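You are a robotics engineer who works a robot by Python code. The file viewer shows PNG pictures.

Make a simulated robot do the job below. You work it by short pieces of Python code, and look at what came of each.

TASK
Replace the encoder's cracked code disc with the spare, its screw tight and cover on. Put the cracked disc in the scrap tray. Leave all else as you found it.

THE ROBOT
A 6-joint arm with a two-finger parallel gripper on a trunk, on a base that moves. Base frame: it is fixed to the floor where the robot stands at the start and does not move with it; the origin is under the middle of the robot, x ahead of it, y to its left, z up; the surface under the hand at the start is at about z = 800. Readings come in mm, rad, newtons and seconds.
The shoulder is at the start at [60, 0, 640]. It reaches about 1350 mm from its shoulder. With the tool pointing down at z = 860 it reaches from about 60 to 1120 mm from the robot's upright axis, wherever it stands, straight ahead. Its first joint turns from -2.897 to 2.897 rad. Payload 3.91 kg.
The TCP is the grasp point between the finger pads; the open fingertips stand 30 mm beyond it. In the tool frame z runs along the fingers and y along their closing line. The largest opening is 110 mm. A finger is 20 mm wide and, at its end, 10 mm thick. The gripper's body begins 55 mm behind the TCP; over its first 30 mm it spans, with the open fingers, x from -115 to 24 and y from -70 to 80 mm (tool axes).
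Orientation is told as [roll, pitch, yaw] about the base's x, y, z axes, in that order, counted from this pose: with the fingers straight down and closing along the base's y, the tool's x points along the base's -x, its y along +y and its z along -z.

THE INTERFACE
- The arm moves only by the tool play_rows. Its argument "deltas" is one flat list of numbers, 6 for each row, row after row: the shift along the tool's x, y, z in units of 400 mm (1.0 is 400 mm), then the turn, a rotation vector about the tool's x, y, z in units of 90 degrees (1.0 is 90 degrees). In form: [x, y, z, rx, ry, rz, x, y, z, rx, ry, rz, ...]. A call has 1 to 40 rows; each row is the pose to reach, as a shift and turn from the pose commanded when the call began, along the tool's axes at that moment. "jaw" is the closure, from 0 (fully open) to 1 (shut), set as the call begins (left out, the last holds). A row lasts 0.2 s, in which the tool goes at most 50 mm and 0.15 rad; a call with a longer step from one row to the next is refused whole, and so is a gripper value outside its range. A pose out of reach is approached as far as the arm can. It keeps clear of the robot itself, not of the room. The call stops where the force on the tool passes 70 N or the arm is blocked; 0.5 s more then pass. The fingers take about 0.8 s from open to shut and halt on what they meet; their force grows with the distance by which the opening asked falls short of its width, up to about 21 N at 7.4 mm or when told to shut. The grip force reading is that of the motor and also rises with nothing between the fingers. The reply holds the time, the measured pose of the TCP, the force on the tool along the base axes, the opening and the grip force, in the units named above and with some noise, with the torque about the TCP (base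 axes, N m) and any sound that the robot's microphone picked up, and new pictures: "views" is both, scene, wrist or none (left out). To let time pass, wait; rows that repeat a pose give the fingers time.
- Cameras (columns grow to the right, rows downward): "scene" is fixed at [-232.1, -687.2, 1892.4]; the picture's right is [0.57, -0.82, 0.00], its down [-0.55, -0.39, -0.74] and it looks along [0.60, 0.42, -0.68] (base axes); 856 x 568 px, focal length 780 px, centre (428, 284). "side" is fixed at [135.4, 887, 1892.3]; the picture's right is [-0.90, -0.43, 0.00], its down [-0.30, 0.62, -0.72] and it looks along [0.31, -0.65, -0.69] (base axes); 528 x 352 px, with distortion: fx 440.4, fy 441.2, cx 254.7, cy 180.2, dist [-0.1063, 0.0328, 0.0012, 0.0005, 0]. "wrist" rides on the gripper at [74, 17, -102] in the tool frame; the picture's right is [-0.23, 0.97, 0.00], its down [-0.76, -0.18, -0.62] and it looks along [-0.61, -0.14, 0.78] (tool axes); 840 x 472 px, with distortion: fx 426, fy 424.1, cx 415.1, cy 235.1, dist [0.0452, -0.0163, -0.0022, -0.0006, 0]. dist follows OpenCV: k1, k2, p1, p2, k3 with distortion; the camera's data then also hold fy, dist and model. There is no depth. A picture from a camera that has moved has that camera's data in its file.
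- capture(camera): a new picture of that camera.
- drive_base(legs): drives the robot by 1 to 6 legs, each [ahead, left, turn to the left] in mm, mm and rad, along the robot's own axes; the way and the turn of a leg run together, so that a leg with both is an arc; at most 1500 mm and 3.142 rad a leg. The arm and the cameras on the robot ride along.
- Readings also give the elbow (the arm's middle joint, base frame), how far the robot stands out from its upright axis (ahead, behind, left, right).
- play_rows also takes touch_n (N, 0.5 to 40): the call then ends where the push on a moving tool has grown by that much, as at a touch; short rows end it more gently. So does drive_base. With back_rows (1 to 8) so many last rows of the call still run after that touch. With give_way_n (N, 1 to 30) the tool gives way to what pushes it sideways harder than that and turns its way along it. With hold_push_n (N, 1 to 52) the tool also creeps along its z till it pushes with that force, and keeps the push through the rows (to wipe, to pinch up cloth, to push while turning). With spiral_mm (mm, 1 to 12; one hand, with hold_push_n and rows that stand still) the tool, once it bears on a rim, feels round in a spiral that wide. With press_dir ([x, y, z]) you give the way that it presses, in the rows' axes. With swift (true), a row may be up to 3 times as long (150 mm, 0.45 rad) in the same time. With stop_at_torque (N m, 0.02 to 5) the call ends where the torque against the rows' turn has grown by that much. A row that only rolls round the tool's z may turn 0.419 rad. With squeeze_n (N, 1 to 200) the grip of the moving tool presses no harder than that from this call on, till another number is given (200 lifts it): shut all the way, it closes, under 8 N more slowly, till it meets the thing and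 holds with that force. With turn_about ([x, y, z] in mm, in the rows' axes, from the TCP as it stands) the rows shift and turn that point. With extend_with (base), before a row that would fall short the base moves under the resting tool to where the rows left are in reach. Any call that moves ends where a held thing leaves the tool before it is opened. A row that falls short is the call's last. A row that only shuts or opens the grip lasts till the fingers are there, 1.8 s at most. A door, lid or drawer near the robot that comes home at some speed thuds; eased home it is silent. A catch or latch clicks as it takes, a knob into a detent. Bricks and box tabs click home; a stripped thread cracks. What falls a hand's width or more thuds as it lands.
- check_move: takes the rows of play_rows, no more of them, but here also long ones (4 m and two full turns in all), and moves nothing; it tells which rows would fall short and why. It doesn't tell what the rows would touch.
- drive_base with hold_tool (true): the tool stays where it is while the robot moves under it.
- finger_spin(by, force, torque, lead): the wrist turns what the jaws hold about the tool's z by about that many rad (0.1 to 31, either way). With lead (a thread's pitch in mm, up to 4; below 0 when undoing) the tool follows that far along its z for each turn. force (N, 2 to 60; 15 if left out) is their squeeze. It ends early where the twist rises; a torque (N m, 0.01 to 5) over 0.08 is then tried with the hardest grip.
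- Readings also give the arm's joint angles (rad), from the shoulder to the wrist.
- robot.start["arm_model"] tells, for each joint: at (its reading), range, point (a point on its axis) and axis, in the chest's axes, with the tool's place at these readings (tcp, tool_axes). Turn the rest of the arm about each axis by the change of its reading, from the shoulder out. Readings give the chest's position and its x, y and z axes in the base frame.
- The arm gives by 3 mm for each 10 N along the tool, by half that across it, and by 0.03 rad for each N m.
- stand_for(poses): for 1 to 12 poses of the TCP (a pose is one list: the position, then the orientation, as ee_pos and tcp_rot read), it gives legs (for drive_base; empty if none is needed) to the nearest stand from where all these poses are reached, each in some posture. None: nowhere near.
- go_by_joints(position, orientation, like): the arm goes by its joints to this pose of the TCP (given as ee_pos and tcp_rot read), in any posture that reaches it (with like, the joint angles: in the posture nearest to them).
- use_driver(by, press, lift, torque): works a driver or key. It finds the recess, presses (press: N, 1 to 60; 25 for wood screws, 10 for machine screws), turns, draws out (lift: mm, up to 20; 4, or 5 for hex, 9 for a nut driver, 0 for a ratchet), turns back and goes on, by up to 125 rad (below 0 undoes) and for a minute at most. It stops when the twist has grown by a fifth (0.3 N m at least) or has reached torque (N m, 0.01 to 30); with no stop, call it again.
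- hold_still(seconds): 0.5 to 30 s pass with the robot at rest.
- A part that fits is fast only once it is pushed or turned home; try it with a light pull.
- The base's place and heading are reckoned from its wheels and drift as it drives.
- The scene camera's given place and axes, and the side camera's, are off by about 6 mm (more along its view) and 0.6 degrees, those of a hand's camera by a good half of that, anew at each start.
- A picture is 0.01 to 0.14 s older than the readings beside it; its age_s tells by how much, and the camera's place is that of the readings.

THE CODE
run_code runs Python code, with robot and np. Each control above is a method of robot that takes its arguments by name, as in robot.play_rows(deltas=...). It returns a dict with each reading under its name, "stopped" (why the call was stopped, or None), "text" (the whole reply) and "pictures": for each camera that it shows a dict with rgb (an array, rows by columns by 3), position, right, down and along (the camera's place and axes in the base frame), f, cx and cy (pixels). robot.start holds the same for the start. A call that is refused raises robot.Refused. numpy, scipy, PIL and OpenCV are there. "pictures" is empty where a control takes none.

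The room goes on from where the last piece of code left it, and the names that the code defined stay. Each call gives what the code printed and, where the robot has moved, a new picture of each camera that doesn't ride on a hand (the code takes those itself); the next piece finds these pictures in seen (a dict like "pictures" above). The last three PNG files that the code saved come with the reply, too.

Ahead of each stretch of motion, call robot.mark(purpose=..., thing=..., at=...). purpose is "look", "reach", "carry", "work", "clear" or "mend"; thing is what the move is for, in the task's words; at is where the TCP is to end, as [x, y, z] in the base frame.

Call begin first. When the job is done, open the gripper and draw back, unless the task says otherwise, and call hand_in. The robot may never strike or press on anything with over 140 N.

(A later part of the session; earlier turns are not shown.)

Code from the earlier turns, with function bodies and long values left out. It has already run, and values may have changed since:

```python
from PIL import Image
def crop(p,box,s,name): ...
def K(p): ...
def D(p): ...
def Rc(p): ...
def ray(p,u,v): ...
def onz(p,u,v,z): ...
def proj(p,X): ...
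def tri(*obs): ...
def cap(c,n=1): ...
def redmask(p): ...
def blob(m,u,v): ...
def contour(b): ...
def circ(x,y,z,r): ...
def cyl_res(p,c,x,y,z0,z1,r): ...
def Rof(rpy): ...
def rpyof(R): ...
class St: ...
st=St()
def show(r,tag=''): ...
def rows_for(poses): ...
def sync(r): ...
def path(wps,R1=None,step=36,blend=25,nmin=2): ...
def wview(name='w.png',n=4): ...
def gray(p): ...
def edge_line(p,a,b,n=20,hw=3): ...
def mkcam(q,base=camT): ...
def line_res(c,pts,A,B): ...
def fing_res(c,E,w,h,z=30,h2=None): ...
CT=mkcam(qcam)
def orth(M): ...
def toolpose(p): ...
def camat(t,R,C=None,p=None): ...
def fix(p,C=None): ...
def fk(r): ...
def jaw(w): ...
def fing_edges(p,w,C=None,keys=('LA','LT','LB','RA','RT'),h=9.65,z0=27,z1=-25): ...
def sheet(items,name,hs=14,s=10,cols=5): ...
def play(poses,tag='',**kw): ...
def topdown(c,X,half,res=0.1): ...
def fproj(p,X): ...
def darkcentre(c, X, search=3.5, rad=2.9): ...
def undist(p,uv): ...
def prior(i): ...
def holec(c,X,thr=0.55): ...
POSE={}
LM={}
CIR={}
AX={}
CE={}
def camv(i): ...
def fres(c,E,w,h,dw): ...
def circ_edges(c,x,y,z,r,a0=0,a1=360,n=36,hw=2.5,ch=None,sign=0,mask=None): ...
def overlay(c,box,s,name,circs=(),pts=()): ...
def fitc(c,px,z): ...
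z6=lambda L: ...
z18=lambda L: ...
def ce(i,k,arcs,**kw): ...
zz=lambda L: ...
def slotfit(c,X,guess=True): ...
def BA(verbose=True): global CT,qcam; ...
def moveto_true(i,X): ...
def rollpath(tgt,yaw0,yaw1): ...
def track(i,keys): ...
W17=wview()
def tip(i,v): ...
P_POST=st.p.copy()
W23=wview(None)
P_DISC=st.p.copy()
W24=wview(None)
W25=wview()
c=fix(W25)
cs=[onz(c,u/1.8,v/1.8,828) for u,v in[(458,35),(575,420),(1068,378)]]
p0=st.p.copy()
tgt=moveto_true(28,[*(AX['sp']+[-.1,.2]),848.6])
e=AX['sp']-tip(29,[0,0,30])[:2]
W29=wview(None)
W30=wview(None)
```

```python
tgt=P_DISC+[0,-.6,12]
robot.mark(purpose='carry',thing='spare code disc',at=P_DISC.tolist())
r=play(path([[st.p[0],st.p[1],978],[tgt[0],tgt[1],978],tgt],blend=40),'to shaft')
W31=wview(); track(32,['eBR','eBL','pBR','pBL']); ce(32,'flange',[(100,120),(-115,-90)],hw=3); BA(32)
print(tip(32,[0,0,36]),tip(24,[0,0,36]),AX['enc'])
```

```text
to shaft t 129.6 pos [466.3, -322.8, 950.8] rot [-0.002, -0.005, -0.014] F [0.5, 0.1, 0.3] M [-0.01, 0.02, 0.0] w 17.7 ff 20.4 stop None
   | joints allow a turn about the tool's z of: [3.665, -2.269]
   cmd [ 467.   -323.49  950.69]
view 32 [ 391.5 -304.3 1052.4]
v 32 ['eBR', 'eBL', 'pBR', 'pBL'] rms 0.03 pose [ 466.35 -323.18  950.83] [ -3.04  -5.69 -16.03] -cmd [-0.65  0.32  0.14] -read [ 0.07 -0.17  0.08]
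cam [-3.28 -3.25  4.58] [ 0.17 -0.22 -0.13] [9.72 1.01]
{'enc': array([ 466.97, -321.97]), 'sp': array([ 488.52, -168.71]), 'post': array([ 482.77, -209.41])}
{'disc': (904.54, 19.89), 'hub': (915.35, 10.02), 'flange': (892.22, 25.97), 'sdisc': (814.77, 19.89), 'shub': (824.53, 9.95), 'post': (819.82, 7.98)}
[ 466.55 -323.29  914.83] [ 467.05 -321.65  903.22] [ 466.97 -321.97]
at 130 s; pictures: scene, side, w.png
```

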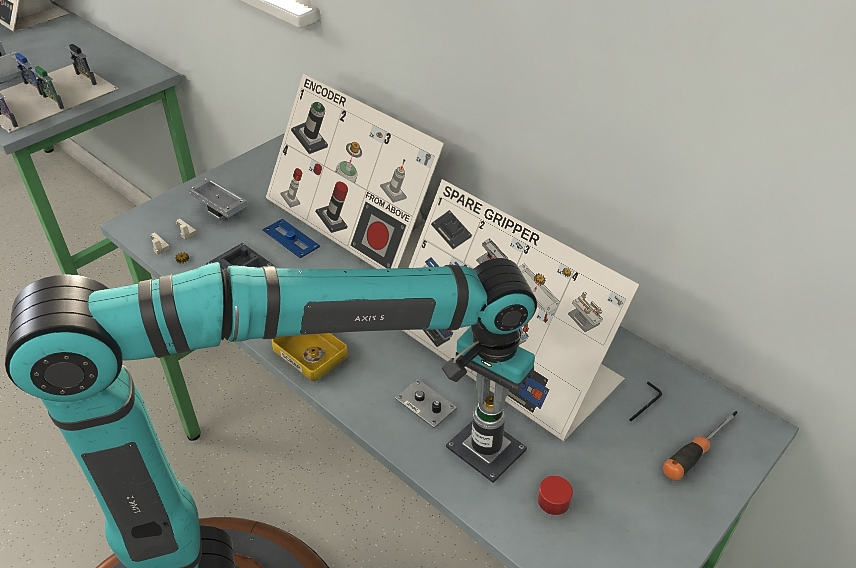

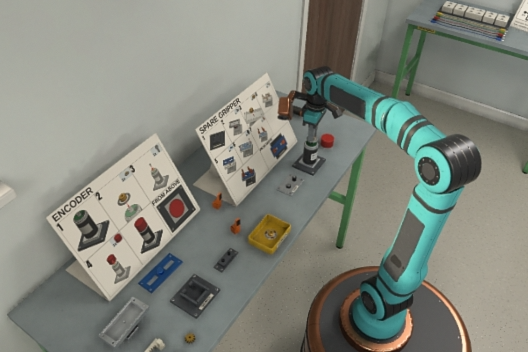

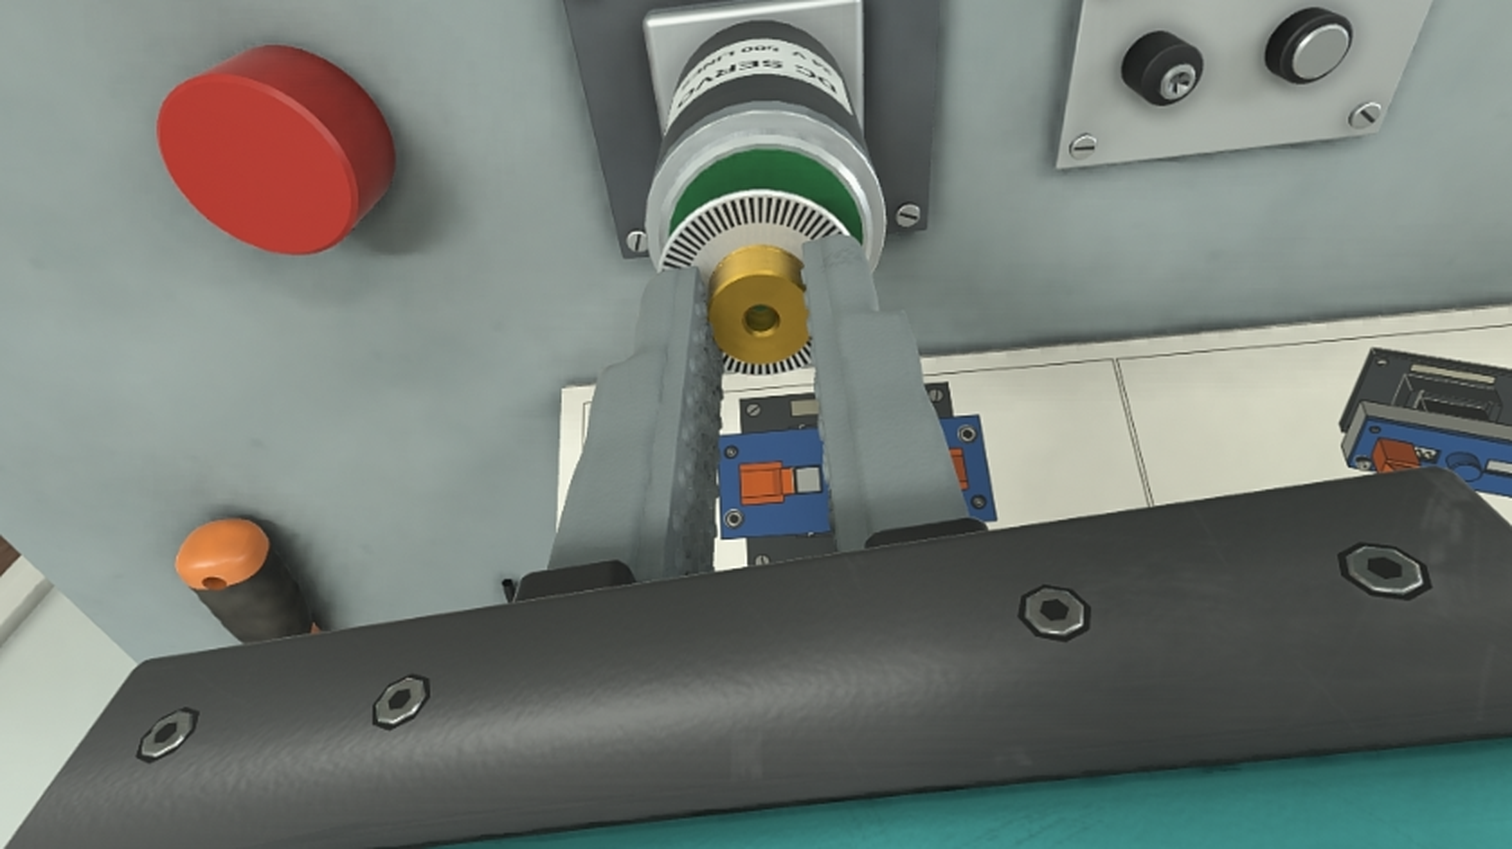

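```python
goal=np.array([467.0,-321.85])
e=goal-tip(32,[0,0,36])[:2]
robot.mark(purpose='carry',thing='spare code disc',at=[467.4,-322.2,938.7])
r=play(path([st.p+[e[0],e[1]*.9,-3]],step=3),'align')
W32=wview(None); track(33,['eBR','eBL','pBR','pBL']); ce(33,'flange',[(100,120),(-115,-90)],hw=3); BA(33); e=goal-tip(33,[0,0,36])[:2]; print('err',e)
if np.linalg.norm(e)<0.7:
    p0=st.p+[e[0]*.8,e[1]*.8,0]
    r=play([(p0-[0,0,d],st.R) for d in np.linspace(.5,13,11)],'onto shaft',touch_n=6); st.p[:2]=p0[:2]
    W33=wview(None); track(34,['eBR','eBL','pBR','pBL']); BA(34)
    Image.fromarray(np.hstack([overlay(w,(335,50,515,250),4,None) for w in(W33,W23)])).save('a.png')
```

```text
align t 130.4 pos [467.4, -320.0, 947.9] rot [-0.002, -0.005, -0.014] F [-0.6, 0.9, 0.6] M [0.03, 0.0, 0.01] w 17.7 ff 21.1 stop None
   | joints allow a turn about the tool's z of: [3.665, -2.269]
   cmd [ 467.45 -322.2   947.69]
view 33 [ 393.2 -301.7 1050.1]
v 33 ['eBR', 'eBL', 'pBR', 'pBL'] rms 0.03 pose [ 466.76 -320.46  947.66] [ -3.31  -4.29 -15.97] -cmd [-0.69  1.74 -0.02] -read [-0.86 -0.2  -0.43]
cam [-3.28 -3.25  4.57] [ 0.17 -0.22 -0.13] [9.72 1.02]
{'enc': array([ 466.99, -321.96]), 'sp': array([ 488.53, -168.69]), 'post': array([ 482.78, -209.4 ])}
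{'disc': (904.57, 19.89), 'hub': (915.37, 10.02), 'flange': (892.31, 25.96), 'sdisc': (814.79, 19.89), 'shub': (824.55, 9.95), 'post': (819.85, 7.98)}
err [ 0.09 -1.27]
at 130 s; pictures: scene, side
```

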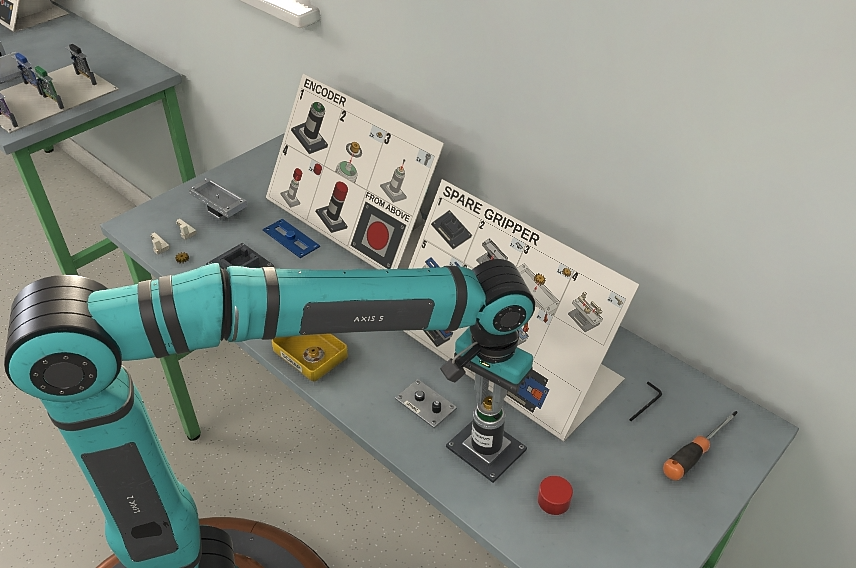

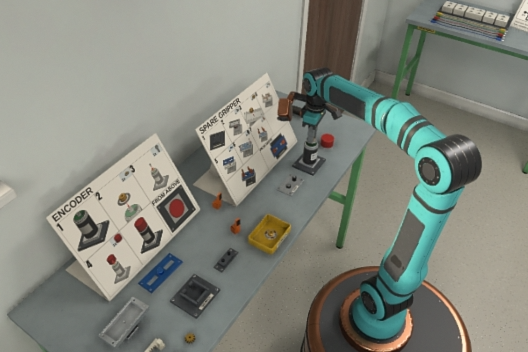

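```python
p0=np.array([467.35,-322.95,st.p[2]])
robot.mark(purpose='carry',thing='spare code disc',at=[467.35,-322.95,938.7])
r=play([(p0-[0,0,d],st.R) for d in np.linspace(.3,13,12)],'onto shaft',touch_n=6); st.p[:2]=p0[:2]
W33=wview(None); track(34,['eBR','eBL','pBR','pBL']); BA(34)
Image.fromarray(np.hstack([overlay(w,(335,50,515,250),4,None) for w in(W33,W23)])).save('a.png')
```

```text
onto shaft t 133.4 pos [466.7, -322.7, 938.5] rot [-0.002, -0.003, -0.014] F [-1.8, 0.0, 1.8] M [-0.02, 0.06, 0.0] w 17.7 ff 20.9 stop stopped in row 12: the force on the tool changed by as much as was asked; the commanded pose now lies on the row's line, as far along as the tool got
   | joints allow a turn about the tool's z of: [3.665, -2.269]
   | stopped in row 12: the force on the tool changed by as much as was asked; the commanded pose now lies on the row's line, as far along as the tool got
   cmd [ 467.38 -322.75  938.16]
view 34 [ 392.7 -304.1 1040.4]
eBL rejected [1.05 3.08 0.   0.63]
v 34 ['eBR', 'pBR', 'pBL'] rms 0.06 pose [ 466.89 -322.37  938.84] [ -1.95  -3.41 -14.89] -cmd [-0.46  0.58  0.69] -read [-0.08  0.38  0.35]
cam [-3.28 -3.25  4.57] [ 0.17 -0.22 -0.13] [9.72 1.03]
{'enc': array([ 466.99, -321.98]), 'sp': array([ 488.53, -168.71]), 'post': array([ 482.78, -209.42])}
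{'disc': (904.56, 19.89), 'hub': (915.37, 10.02), 'flange': (892.3, 25.96), 'sdisc': (814.77, 19.89), 'shub': (824.53, 9.96), 'post': (819.84, 7.98)}
at 133 s; pictures: scene, side, a.png
```

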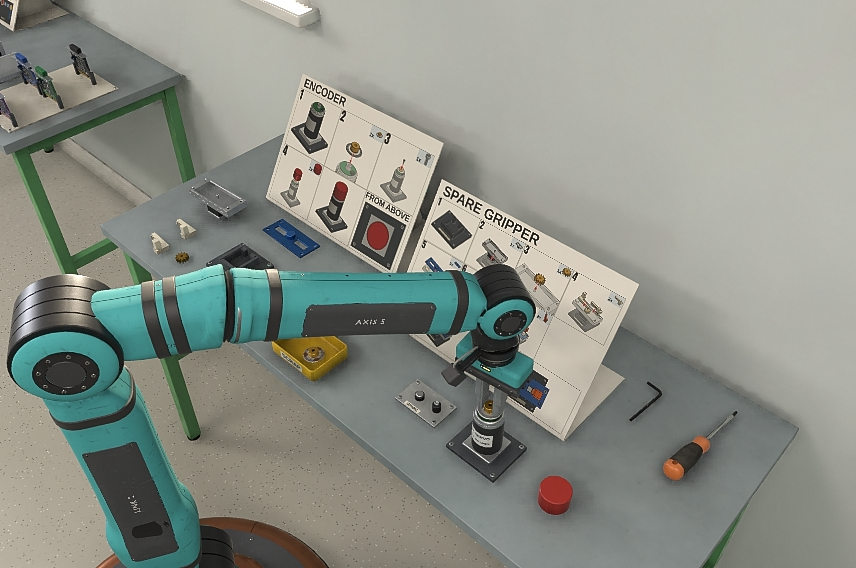

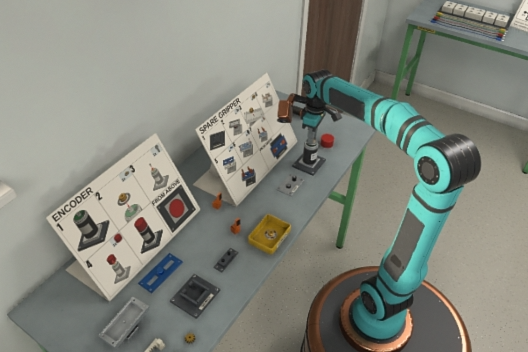

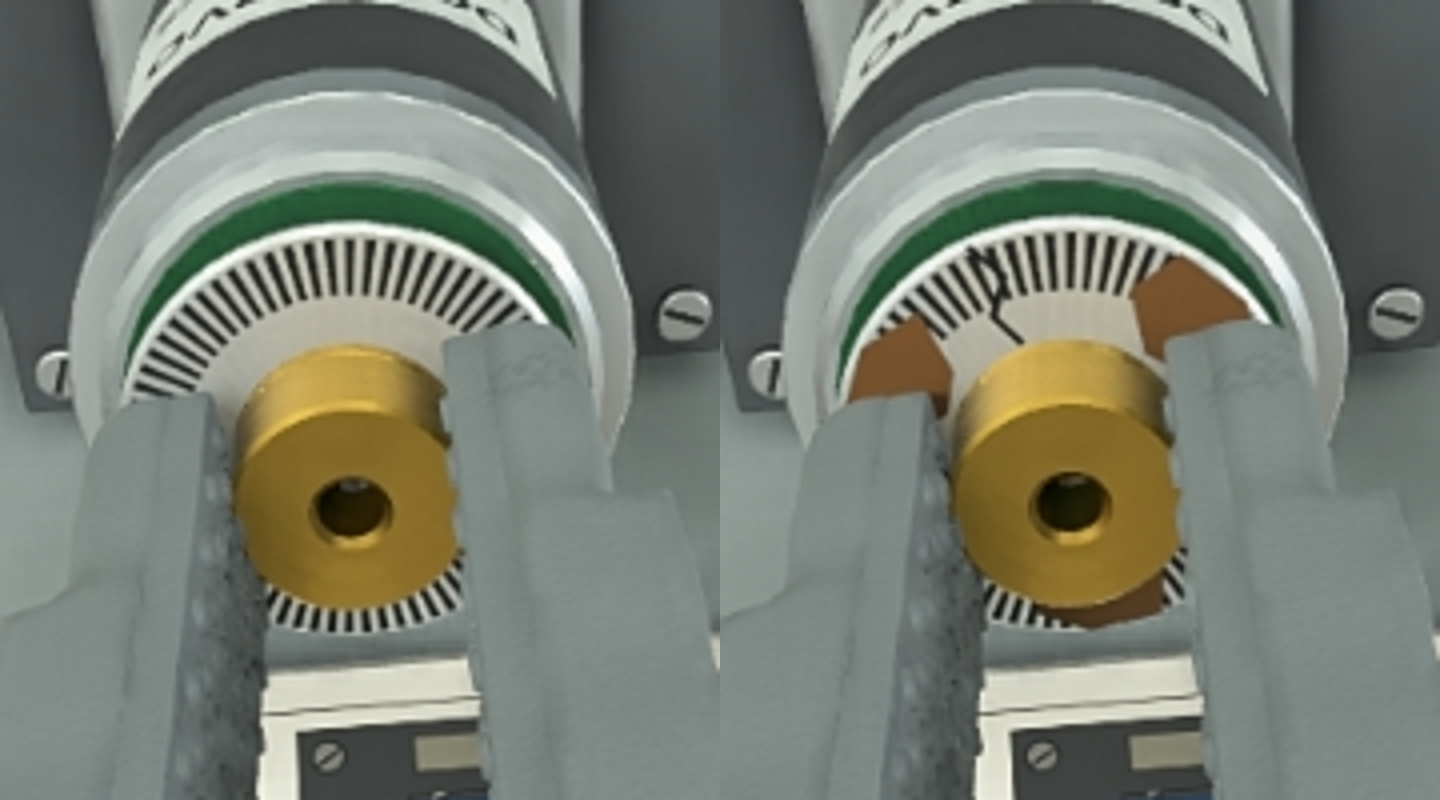

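```python
robot.mark(purpose='clear',thing='spare code disc',at=st.p.tolist())
r=play([(st.p,st.R)],'open',jaw=jaw(27))
W34=wview(None); track(35,['eBR','eBL','pBR','pBL'])
tgt=P_POST+[0,0,9]
robot.mark(purpose='reach',thing='screw of the code disc',at=P_POST.tolist())
r=play(path([[st.p[0],st.p[1],975],[tgt[0],tgt[1],975],tgt],blend=25),'to screw')
W35=wview(); track(36,['pBL','pFR','pFL','eBL','eFL']); track(21,['pBL','pBR','pFR','pFL','eBL','eFL']); BA(35); print(POSE[21])
a=overlay(camv(35),(345,70,505,230),5,None,[(*AX['enc'],*CIR[k][1:]) for k in('disc','hub')])
b=overlay(camv(36),(345,70,505,230),5,None,[(*AX['post'],*CIR['post'][1:]),(*AX['post'],823.6,4.45)])
Image.fromarray(np.hstack([a,b])).save('a.png')
```

```text
open t 134.0 pos [467.2, -322.6, 938.2] rot [-0.002, -0.003, -0.014] F [-0.1, 0.3, 0.3] M [-0.01, -0.01, 0.0] w 26.7 ff 0.1 stop None
   | mean force: [-0.85, 0.22, 0.13]
   | joints allow a turn about the tool's z of: [3.665, -2.269]
   cmd [ 467.35 -322.95  938.16]
view 35 [ 393.2 -303.1 1040. ]
to screw t 136.6 pos [482.2, -207.8, 861.7] rot [-0.001, -0.002, -0.017] F [-0.4, 0.4, -0.2] M [0.04, -0.01, 0.01] w 26.7 ff 0.1 stop None
   | joints allow a turn about the tool's z of: [3.316, -2.443]
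   cmd [ 481.86 -210.07  859.88]
view 36 [ 409.1 -190.7  961.7]
v 35 ['eBR', 'eBL', 'pBR', 'pBL'] rms 0.04 pose [ 467.19 -322.13  938.45] [ -1.35  -3.05 -15.75] -cmd [-0.16  0.82  0.29] -read [-0.24  0.12  0.33]
v 36 ['pBL', 'pFR', 'pFL', 'eBL', 'eFL'] rms 0.05 pose [ 482.88 -209.44  860.76] [ -3.06  -1.71 -16.22] -cmd [1.01 0.63 0.88] -read [ 0.12 -0.77  0.13]
cam [-3.27 -3.25  4.54] [ 0.16 -0.22 -0.13] [9.72 1.04]
{'enc': array([ 467.02, -321.94]), 'sp': array([ 488.58, -168.6 ]), 'post': array([ 482.82, -209.33])}
{'disc': (904.54, 19.89), 'hub': (915.35, 10.02), 'flange': (892.29, 25.97), 'sdisc': (814.69, 19.91), 'shub': (824.46, 9.96), 'post': (819.77, 7.98)}
[ 483.14 -209.84  851.43   -0.      0.     -0.02]
at 137 s; pictures: scene, side, w.png, a.png
```

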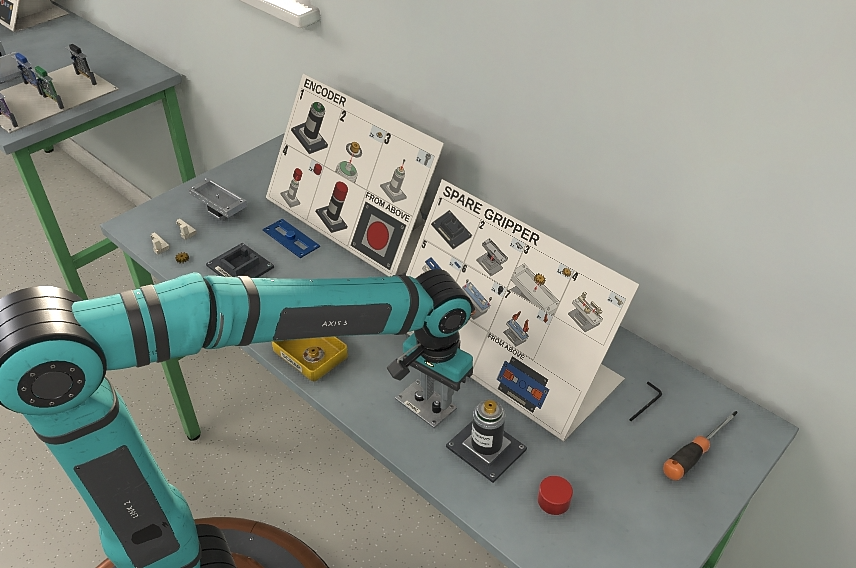

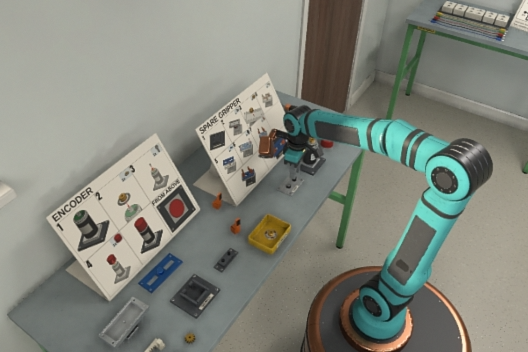

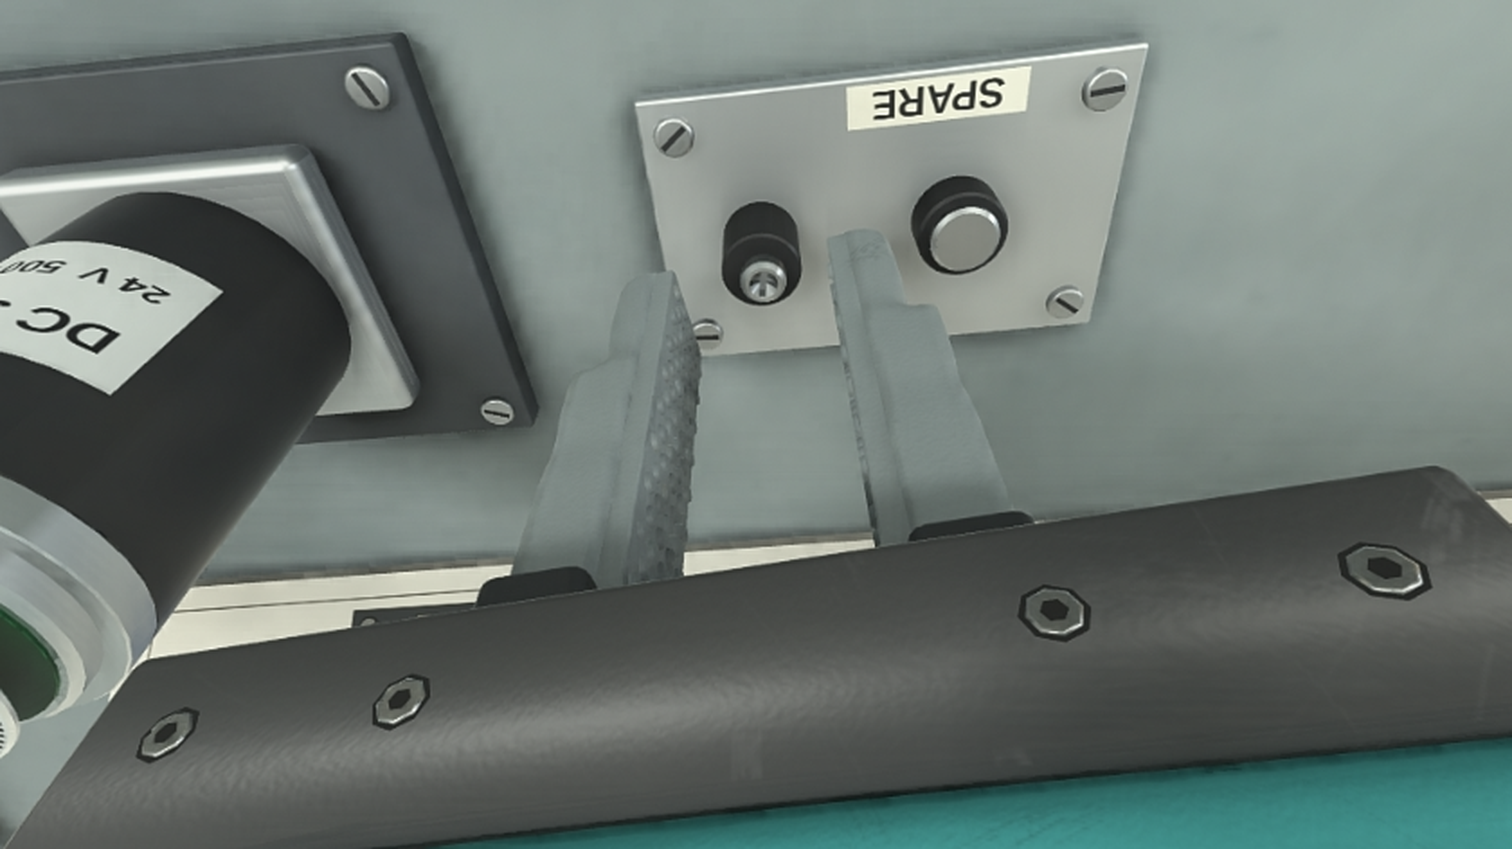

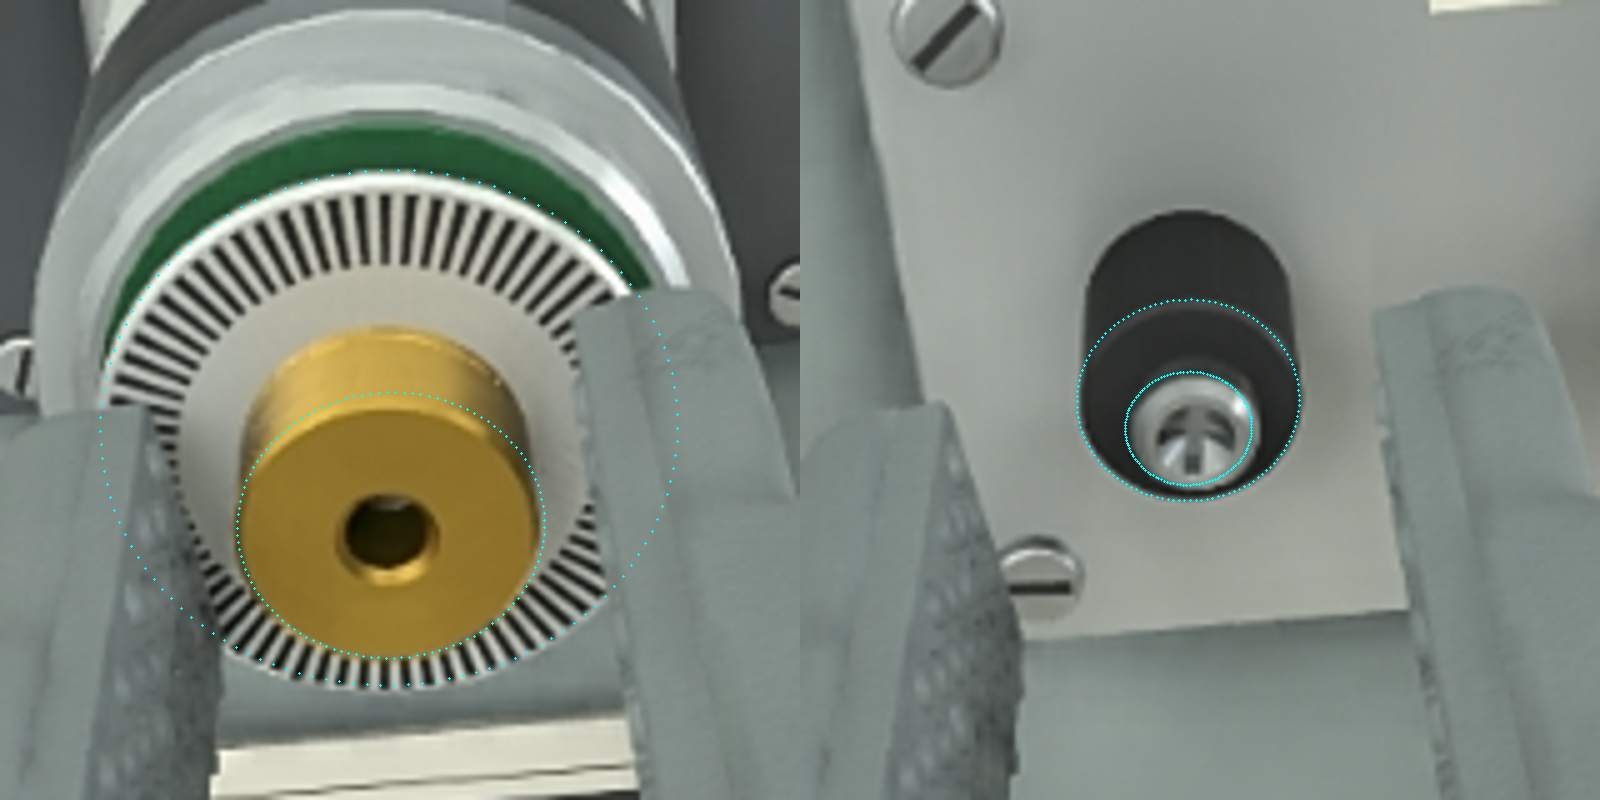

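```python
tgt=moveto_true(36,[482.75,-209.25,851.5])
robot.mark(purpose='reach',thing='screw of the code disc',at=tgt.tolist())
r=play(path([tgt],step=3),'down',jaw=jaw(14.5))
W36=wview(None); track(37,['pBL','pFR','pFL','eBL','eFL']); BA(37)
if r['wrist_force'][2]<2:
    r=play([(st.p,st.R)],'grip',jaw=1.0)
    W37=wview(None); track(38,['pBL','pFR','pFL','eBL','eFL'])
    if 6.5<r['gripper_width']<10:
        robot.mark(purpose='carry',thing='screw of the code disc',at=(st.p+[0,0,18]).tolist())
        r=play(path([st.p+[0,0,18]],step=8),'lift screw',touch_n=8)
        W38=wview(None); track(39,['pBL','pFR','pFL','eBL','eFL']); BA(38)
        ims=[]
        for w in(W37,W38,W17):
            ct=dict(CT); ct['rgb']=w['rgb']; ims.append(overlay(ct,(395,130,455,190),10,None,[(0,0,z,rr_) for z,rr_ in[(41,2.4),(25,2.9)]]))
        Image.fromarray(np.hstack(ims)).save('a.png')
```

```text
down t 138.3 pos [482.0, -208.3, 851.0] rot [-0.001, -0.002, -0.017] F [0.4, 0.7, 1.1] M [0.03, -0.08, 0.04] w 14.9 ff 0.5 stop None
   | joints allow a turn about the tool's z of: [3.316, -2.443]
   cmd [ 481.74 -209.88  850.62]
view 37 [ 407.8 -190.6  952.7]
v 37 ['pBL', 'pFR', 'pFL', 'eBL', 'eFL'] rms 0.03 pose [ 483.12 -209.28  850.88] [ -2.03  -1.77 -15.82] -cmd [1.38 0.61 0.26] -read [ 1.08 -0.47  0.08]
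cam [-3.27 -3.28  4.55] [ 0.16 -0.22 -0.14] [9.72 1.04]
{'enc': array([ 467.01, -321.93]), 'sp': array([ 488.54, -168.56]), 'post': array([ 482.79, -209.3 ])}
{'disc': (904.52, 19.89), 'hub': (915.34, 10.02), 'flange': (892.26, 25.97), 'sdisc': (814.63, 19.91), 'shub': (824.41, 9.96), 'post': (819.73, 7.98)}
grip t 138.9 pos [482.2, -208.0, 851.0] rot [0.0, -0.002, -0.017] F [-0.5, -1.6, 0.4] M [-0.01, 0.01, 0.01] w 8.1 ff 20.7 stop None
   | mean force: [0.02, -0.37, 0.5]
   | joints allow a turn about the tool's z of: [3.316, -2.443]
   cmd [ 481.74 -209.88  850.62]
view 38 [ 408.1 -190.3  952.8]
lift screw t 140.2 pos [483.4, -208.5, 868.5] rot [0.0, -0.002, -0.017] F [0.6, -0.4, -0.5] M [-0.01, 0.0, -0.03] w 8.1 ff 20.9 stop None
   | joints allow a turn about the tool's z of: [3.316, -2.443]
   cmd [ 481.74 -209.88  868.62]
view 39 [ 409.6 -189.7  971.3]
v 38 ['pBL', 'pFR', 'pFL', 'eBL', 'eFL'] rms 0.03 pose [ 483.22 -208.93  850.89] [ -1.21  -0.88 -15.86] -cmd [1.48 0.95 0.27] -read [ 0.99 -0.45  0.09]
v 39 ['pBL', 'pFR', 'pFL', 'eBL', 'eFL'] rms 0.03 pose [ 483.5  -208.93  868.6 ] [ -1.38  -1.04 -15.9 ] -cmd [ 1.77  0.95 -0.02] -read [-0.09 -0.49 -0.21]
cam [-3.28 -3.29  4.54] [ 0.16 -0.21 -0.15] [9.72 1.04]
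{'enc': array([ 467.  , -321.91]), 'sp': array([ 488.52, -168.5 ]), 'post': array([ 482.77, -209.25])}
{'disc': (904.52, 19.9), 'hub': (915.33, 10.02), 'flange': (892.25, 25.98), 'sdisc': (814.59, 19.92), 'shub': (824.37, 9.97), 'post': (819.69, 7.98)}
at 140 s; pictures: scene, side, a.png
```

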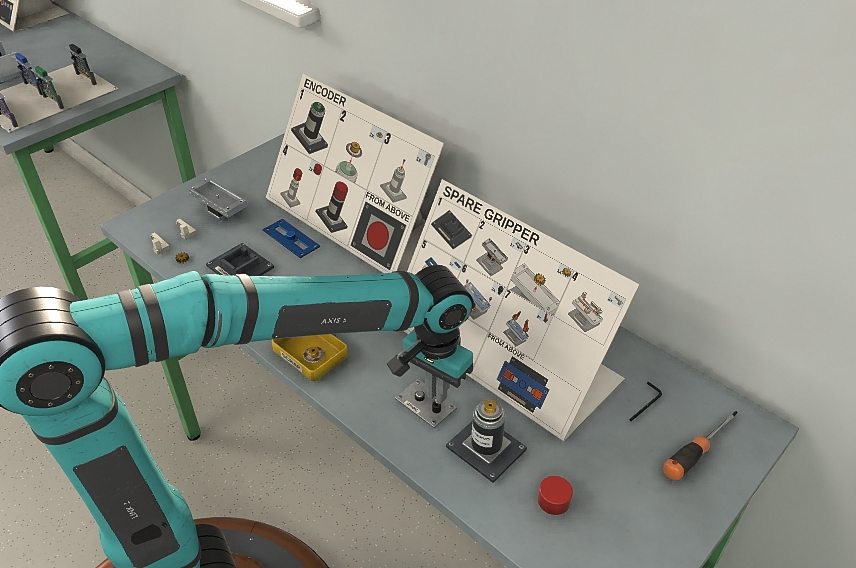

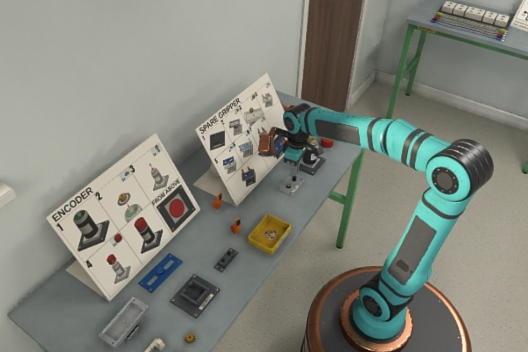

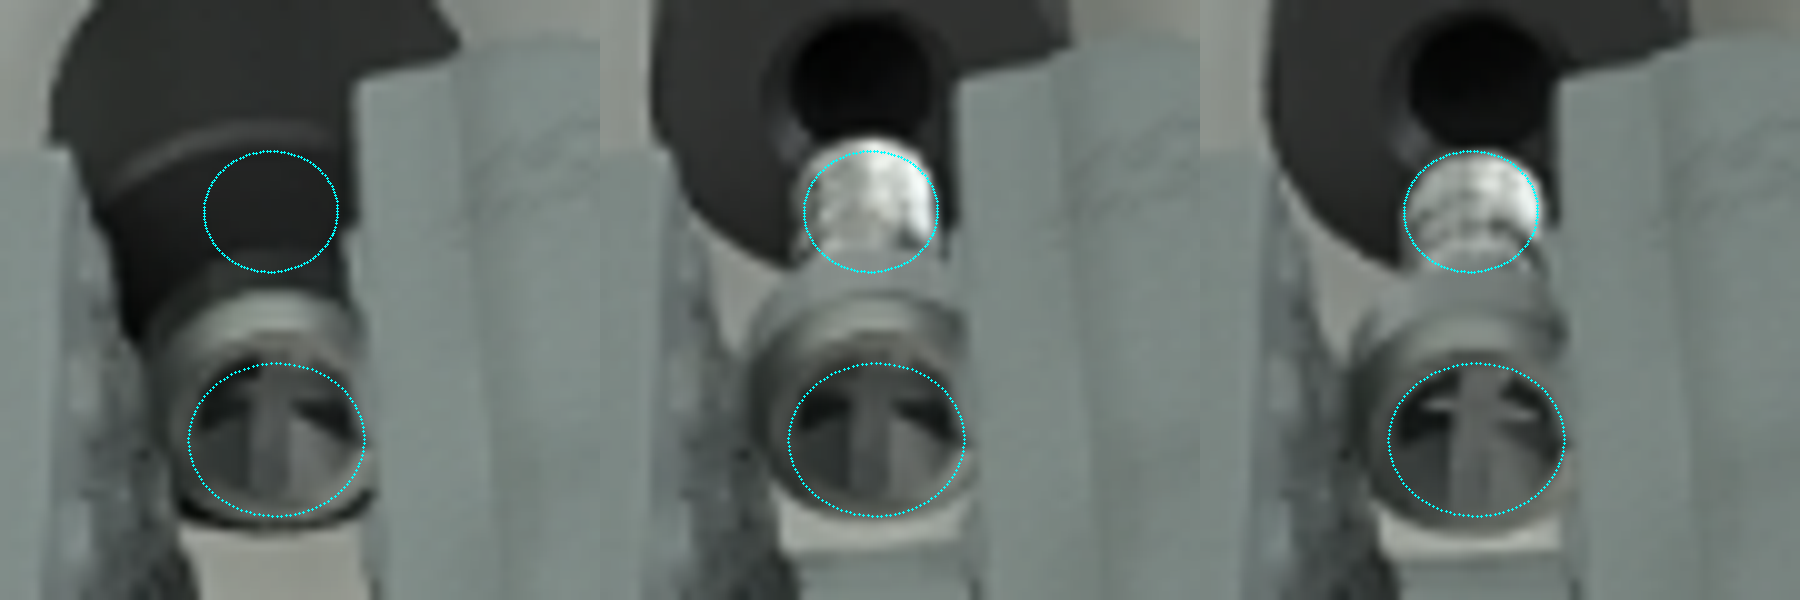

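```python
tgt=np.array([467.45,-322.6,962.5])
robot.mark(purpose='carry',thing='screw of the code disc',at=[467.45,-322.6,949.5])
r=play(path([[st.p[0],st.p[1],985],[tgt[0],tgt[1],985],tgt],blend=40),'to hub')
W39=wview(None); track(40,['eBR','eBL','pBR','pBL']); ce(40,'flange',[(100,120),(-115,-90)],hw=3); BA(40)
TIP=[.1,-.2,41.8]; goal=AX['enc']+[0,-.05]; print('err',goal-tip(40,TIP)[:2])
overlay(camv(40),(345,50,505,210),6,'a.png',[(*AX['enc'],*CIR[k][1:]) for k in('disc','hub')]+[(*tip(40,TIP)[:2],915.4,2.5)]);
```

```text
to hub t 142.6 pos [466.8, -321.9, 963.0] rot [0.0, 0.0, -0.017] F [-0.7, 0.3, 0.6] M [0.0, 0.02, 0.02] w 8.1 ff 21.3 stop None
   | joints allow a turn about the tool's z of: [3.665, -2.269]
   cmd [ 467.45 -322.6   962.5 ]
view 40 [ 391.5 -302.6 1065.7]
v 40 ['eBR', 'eBL', 'pBR', 'pBL'] rms 0.06 pose [ 466.52 -321.59  963.13] [ -0.61  -0.05 -16.11] -cmd [-0.93  1.01  0.63] -read [ 0.35  0.02 -0.08]
cam [-3.27 -3.3   4.55] [ 0.16 -0.21 -0.15] [9.72 1.04]
{'enc': array([ 467.  , -321.91]), 'sp': array([ 488.52, -168.48]), 'post': array([ 482.77, -209.24])}
{'disc': (904.5, 19.9), 'hub': (915.32, 10.02), 'flange': (892.23, 25.98), 'sdisc': (814.58, 19.92), 'shub': (824.36, 9.97), 'post': (819.67, 7.98)}
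err [ 0.57 -0.15]
at 143 s; pictures: scene, side, a.png
```

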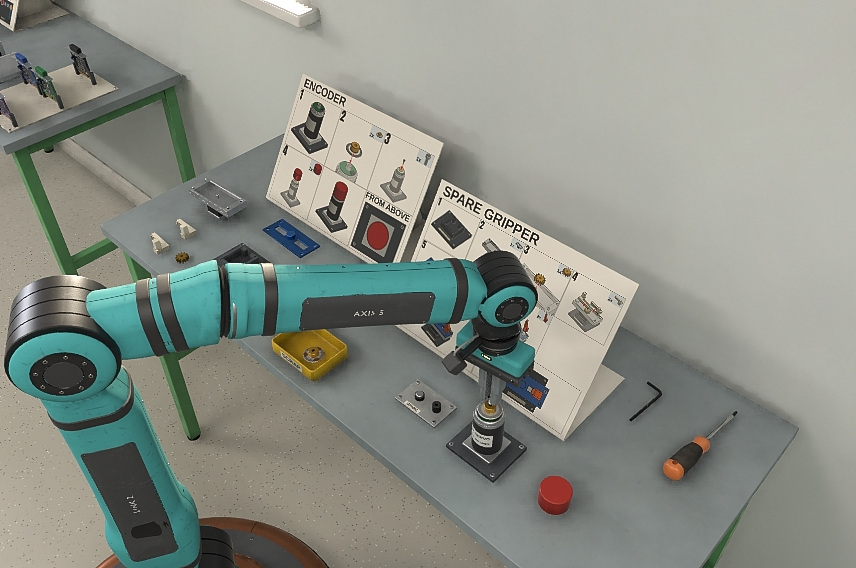

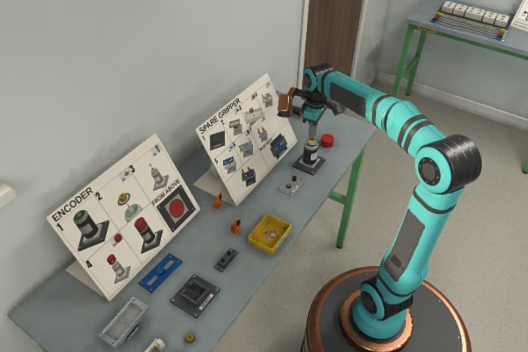

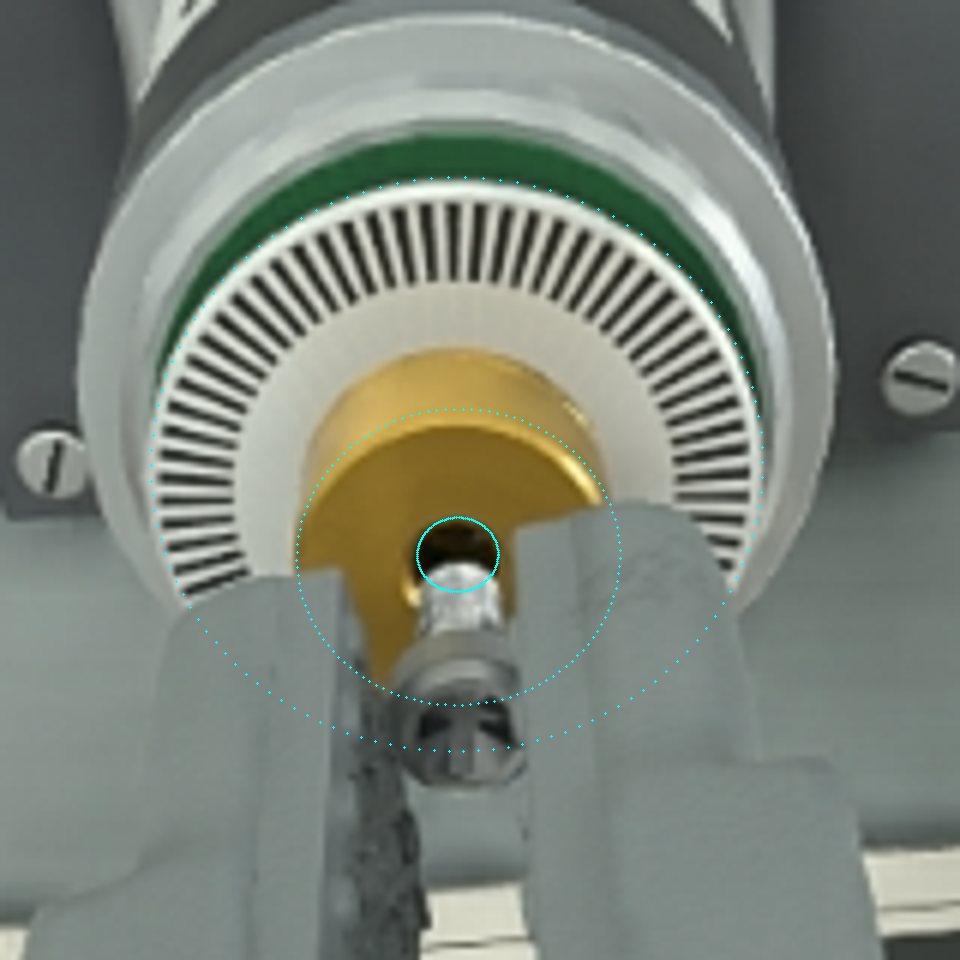

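```python
p0=st.p+[0.4,-0.2,0]
robot.mark(purpose='carry',thing='screw of the code disc',at=[p0[0],p0[1],949])
r=play([(p0-[0,0,d],st.R) for d in [1,2.5,4,5,6,7.5,9,10.5,11.5,12.3,13,13.7,14.4,15.1,15.8,16.5]],'screw in',touch_n=3); st.p[:2]=p0[:2]
W40=wview(None); track(41,['eBR','eBL','pBR','pBL']); BA(41); print('err',goal-tip(41,TIP)[:2])
overlay(camv(41),(345,50,505,210),6,'a.png',[(*AX['enc'],*CIR[k][1:]) for k in('disc','hub')]);
```

```text
screw in t 145.8 pos [467.2, -321.9, 950.0] rot [-0.002, 0.002, -0.016] F [-1.4, -0.4, 0.6] M [0.02, 0.08, 0.02] w 8.1 ff 21.1 stop stopped in row 13: the force on the tool changed by as much as was asked; the commanded pose now lies on the row's line, as far along as the tool got
   | joints allow a turn about the tool's z of: [3.665, -2.269]
   | stopped in row 13: the force on the tool changed by as much as was asked; the commanded pose now lies on the row's line, as far along as the tool got
   cmd [ 467.77 -322.76  949.5 ]
view 41 [ 391.4 -303.4 1052.4]
v 41 ['eBR', 'eBL', 'pBR', 'pBL'] rms 0.02 pose [ 467.2  -321.74  950.19] [ -1.47   0.8  -15.75] -cmd [-0.65  1.06  0.69] -read [0.89 0.2  0.15]
cam [-3.27 -3.29  4.55] [ 0.16 -0.22 -0.15] [9.72 1.03]
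{'enc': array([ 466.98, -321.92]), 'sp': array([ 488.51, -168.49]), 'post': array([ 482.76, -209.24])}
{'disc': (904.48, 19.9), 'hub': (915.3, 10.02), 'flange': (892.21, 25.98), 'sdisc': (814.58, 19.92), 'shub': (824.36, 9.97), 'post': (819.67, 7.98)}
err [-0.06  0.04]
at 146 s; pictures: scene, side, a.png
```

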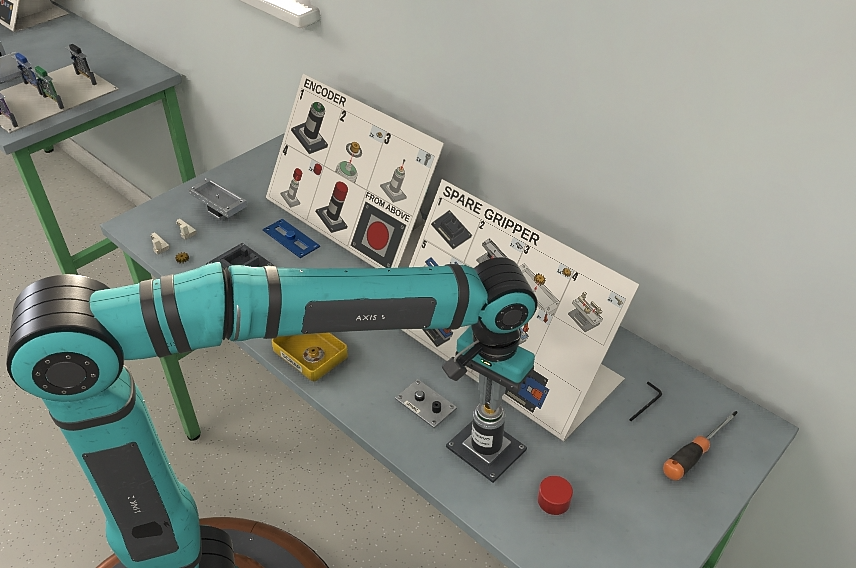

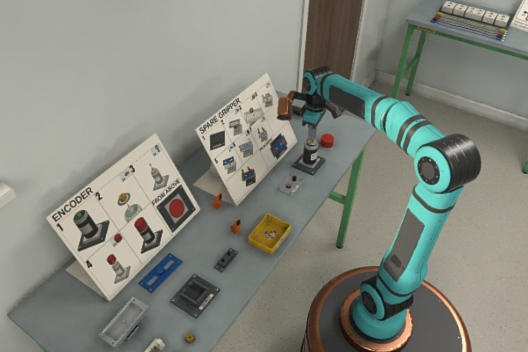

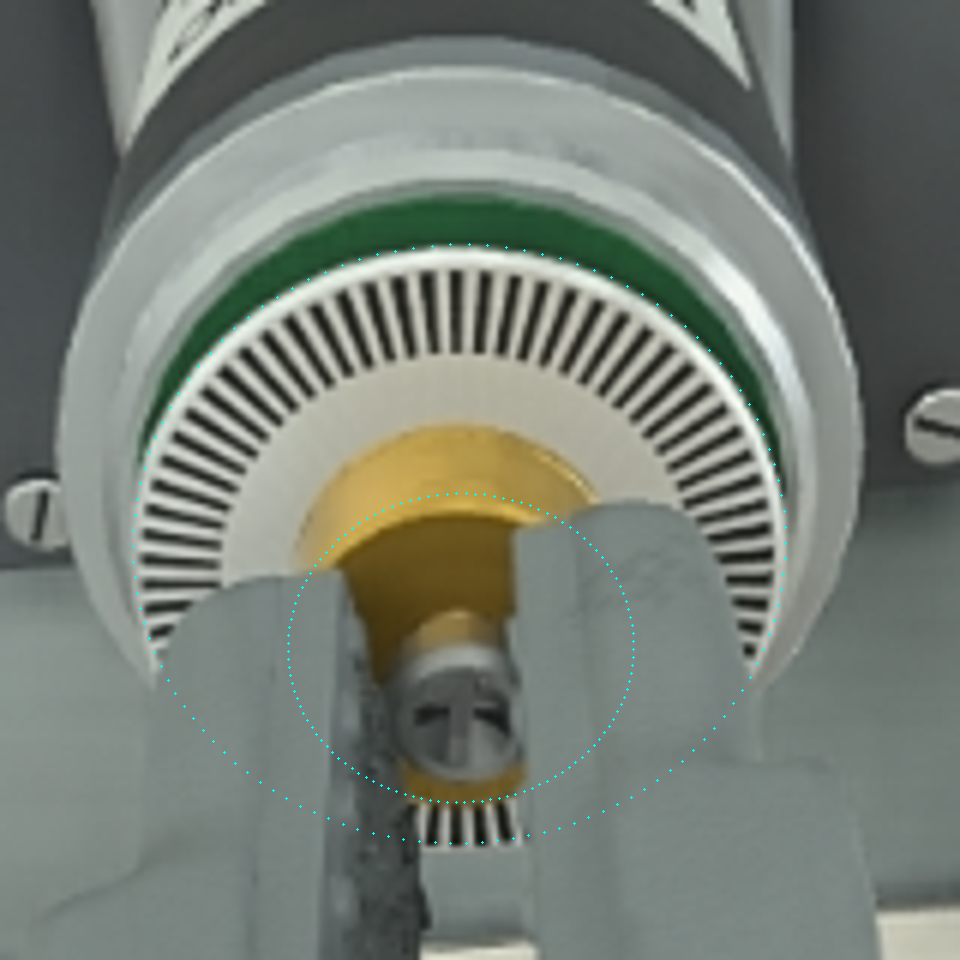

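```python
robot.mark(purpose='work',thing='screw of the code disc',at=(st.p-[0,0,3.1]).tolist())
r=robot.finger_spin(by=31,force=21,torque=0.3,lead=0.8); st.last=r; print(r['text'])
W41=wview(); track(42,list(LM)); BA(42)
overlay(camv(42),(385,120,465,200),10,'a.png',[(*AX['enc'],918.6,4.45),(*AX['enc'],*CIR['hub'][1:])]);
```

```text
time: 208.2
ee_pos: [466.5, -321.7, 947.1]
tcp_rot: [0.012, -0.002, -0.625]
wrist_force: [-0.2, 0.8, -0.3]
mean force: [0.0, -0.09, -0.01]
moment: [0.03, -0.04, 0.0]
gripper_width: 15.5
finger_force: 0.0
joint angles: [0.675, -0.124, 0.0, 1.923, 0.012, 1.339, -0.052]
elbow: [40.0, 17.5, 1234.3]
robot x, y, heading: [-2.9, 0.8, 0.0]
stands out: [605.0, 305.0, 305.0, 391.0]
chest position: [60.6, 0.3, 640.4]
chest axes: [[1.0, 0.0, -0.0021], [0.0, 1.0, 0.0009], [0.0021, -0.0009, 1.0]]
fingers rolled: 25.429
strokes: 11
stopped: it turns too hard, or the strokes slip, at about 0.08 N m
view 42 [ 415.9 -266.5 1050.3]
eBR rejected [ -2.51  -0.03 -90.15   1.  ]
v 42 ['eBL', 'eFR'] rms 0.02 pose [ 466.78 -321.95  947.49] [  12.32   -1.64 -625.8 ] -cmd [-1.07  0.85 -2.01] -read [ 0.08  0.54 -0.06]
cam [-3.25 -3.29  4.51] [ 0.16 -0.22 -0.14] [9.72 1.06]
{'enc': array([ 466.96, -321.93]), 'sp': array([ 488.48, -168.5 ]), 'post': array([ 482.73, -209.25])}
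{'disc': (904.52, 19.9), 'hub': (915.34, 10.02), 'flange': (892.24, 25.98), 'sdisc': (814.62, 19.92), 'shub': (824.4, 9.97), 'post': (819.71, 7.98)}
at 208 s; pictures: scene, side, w.png, a.png
```

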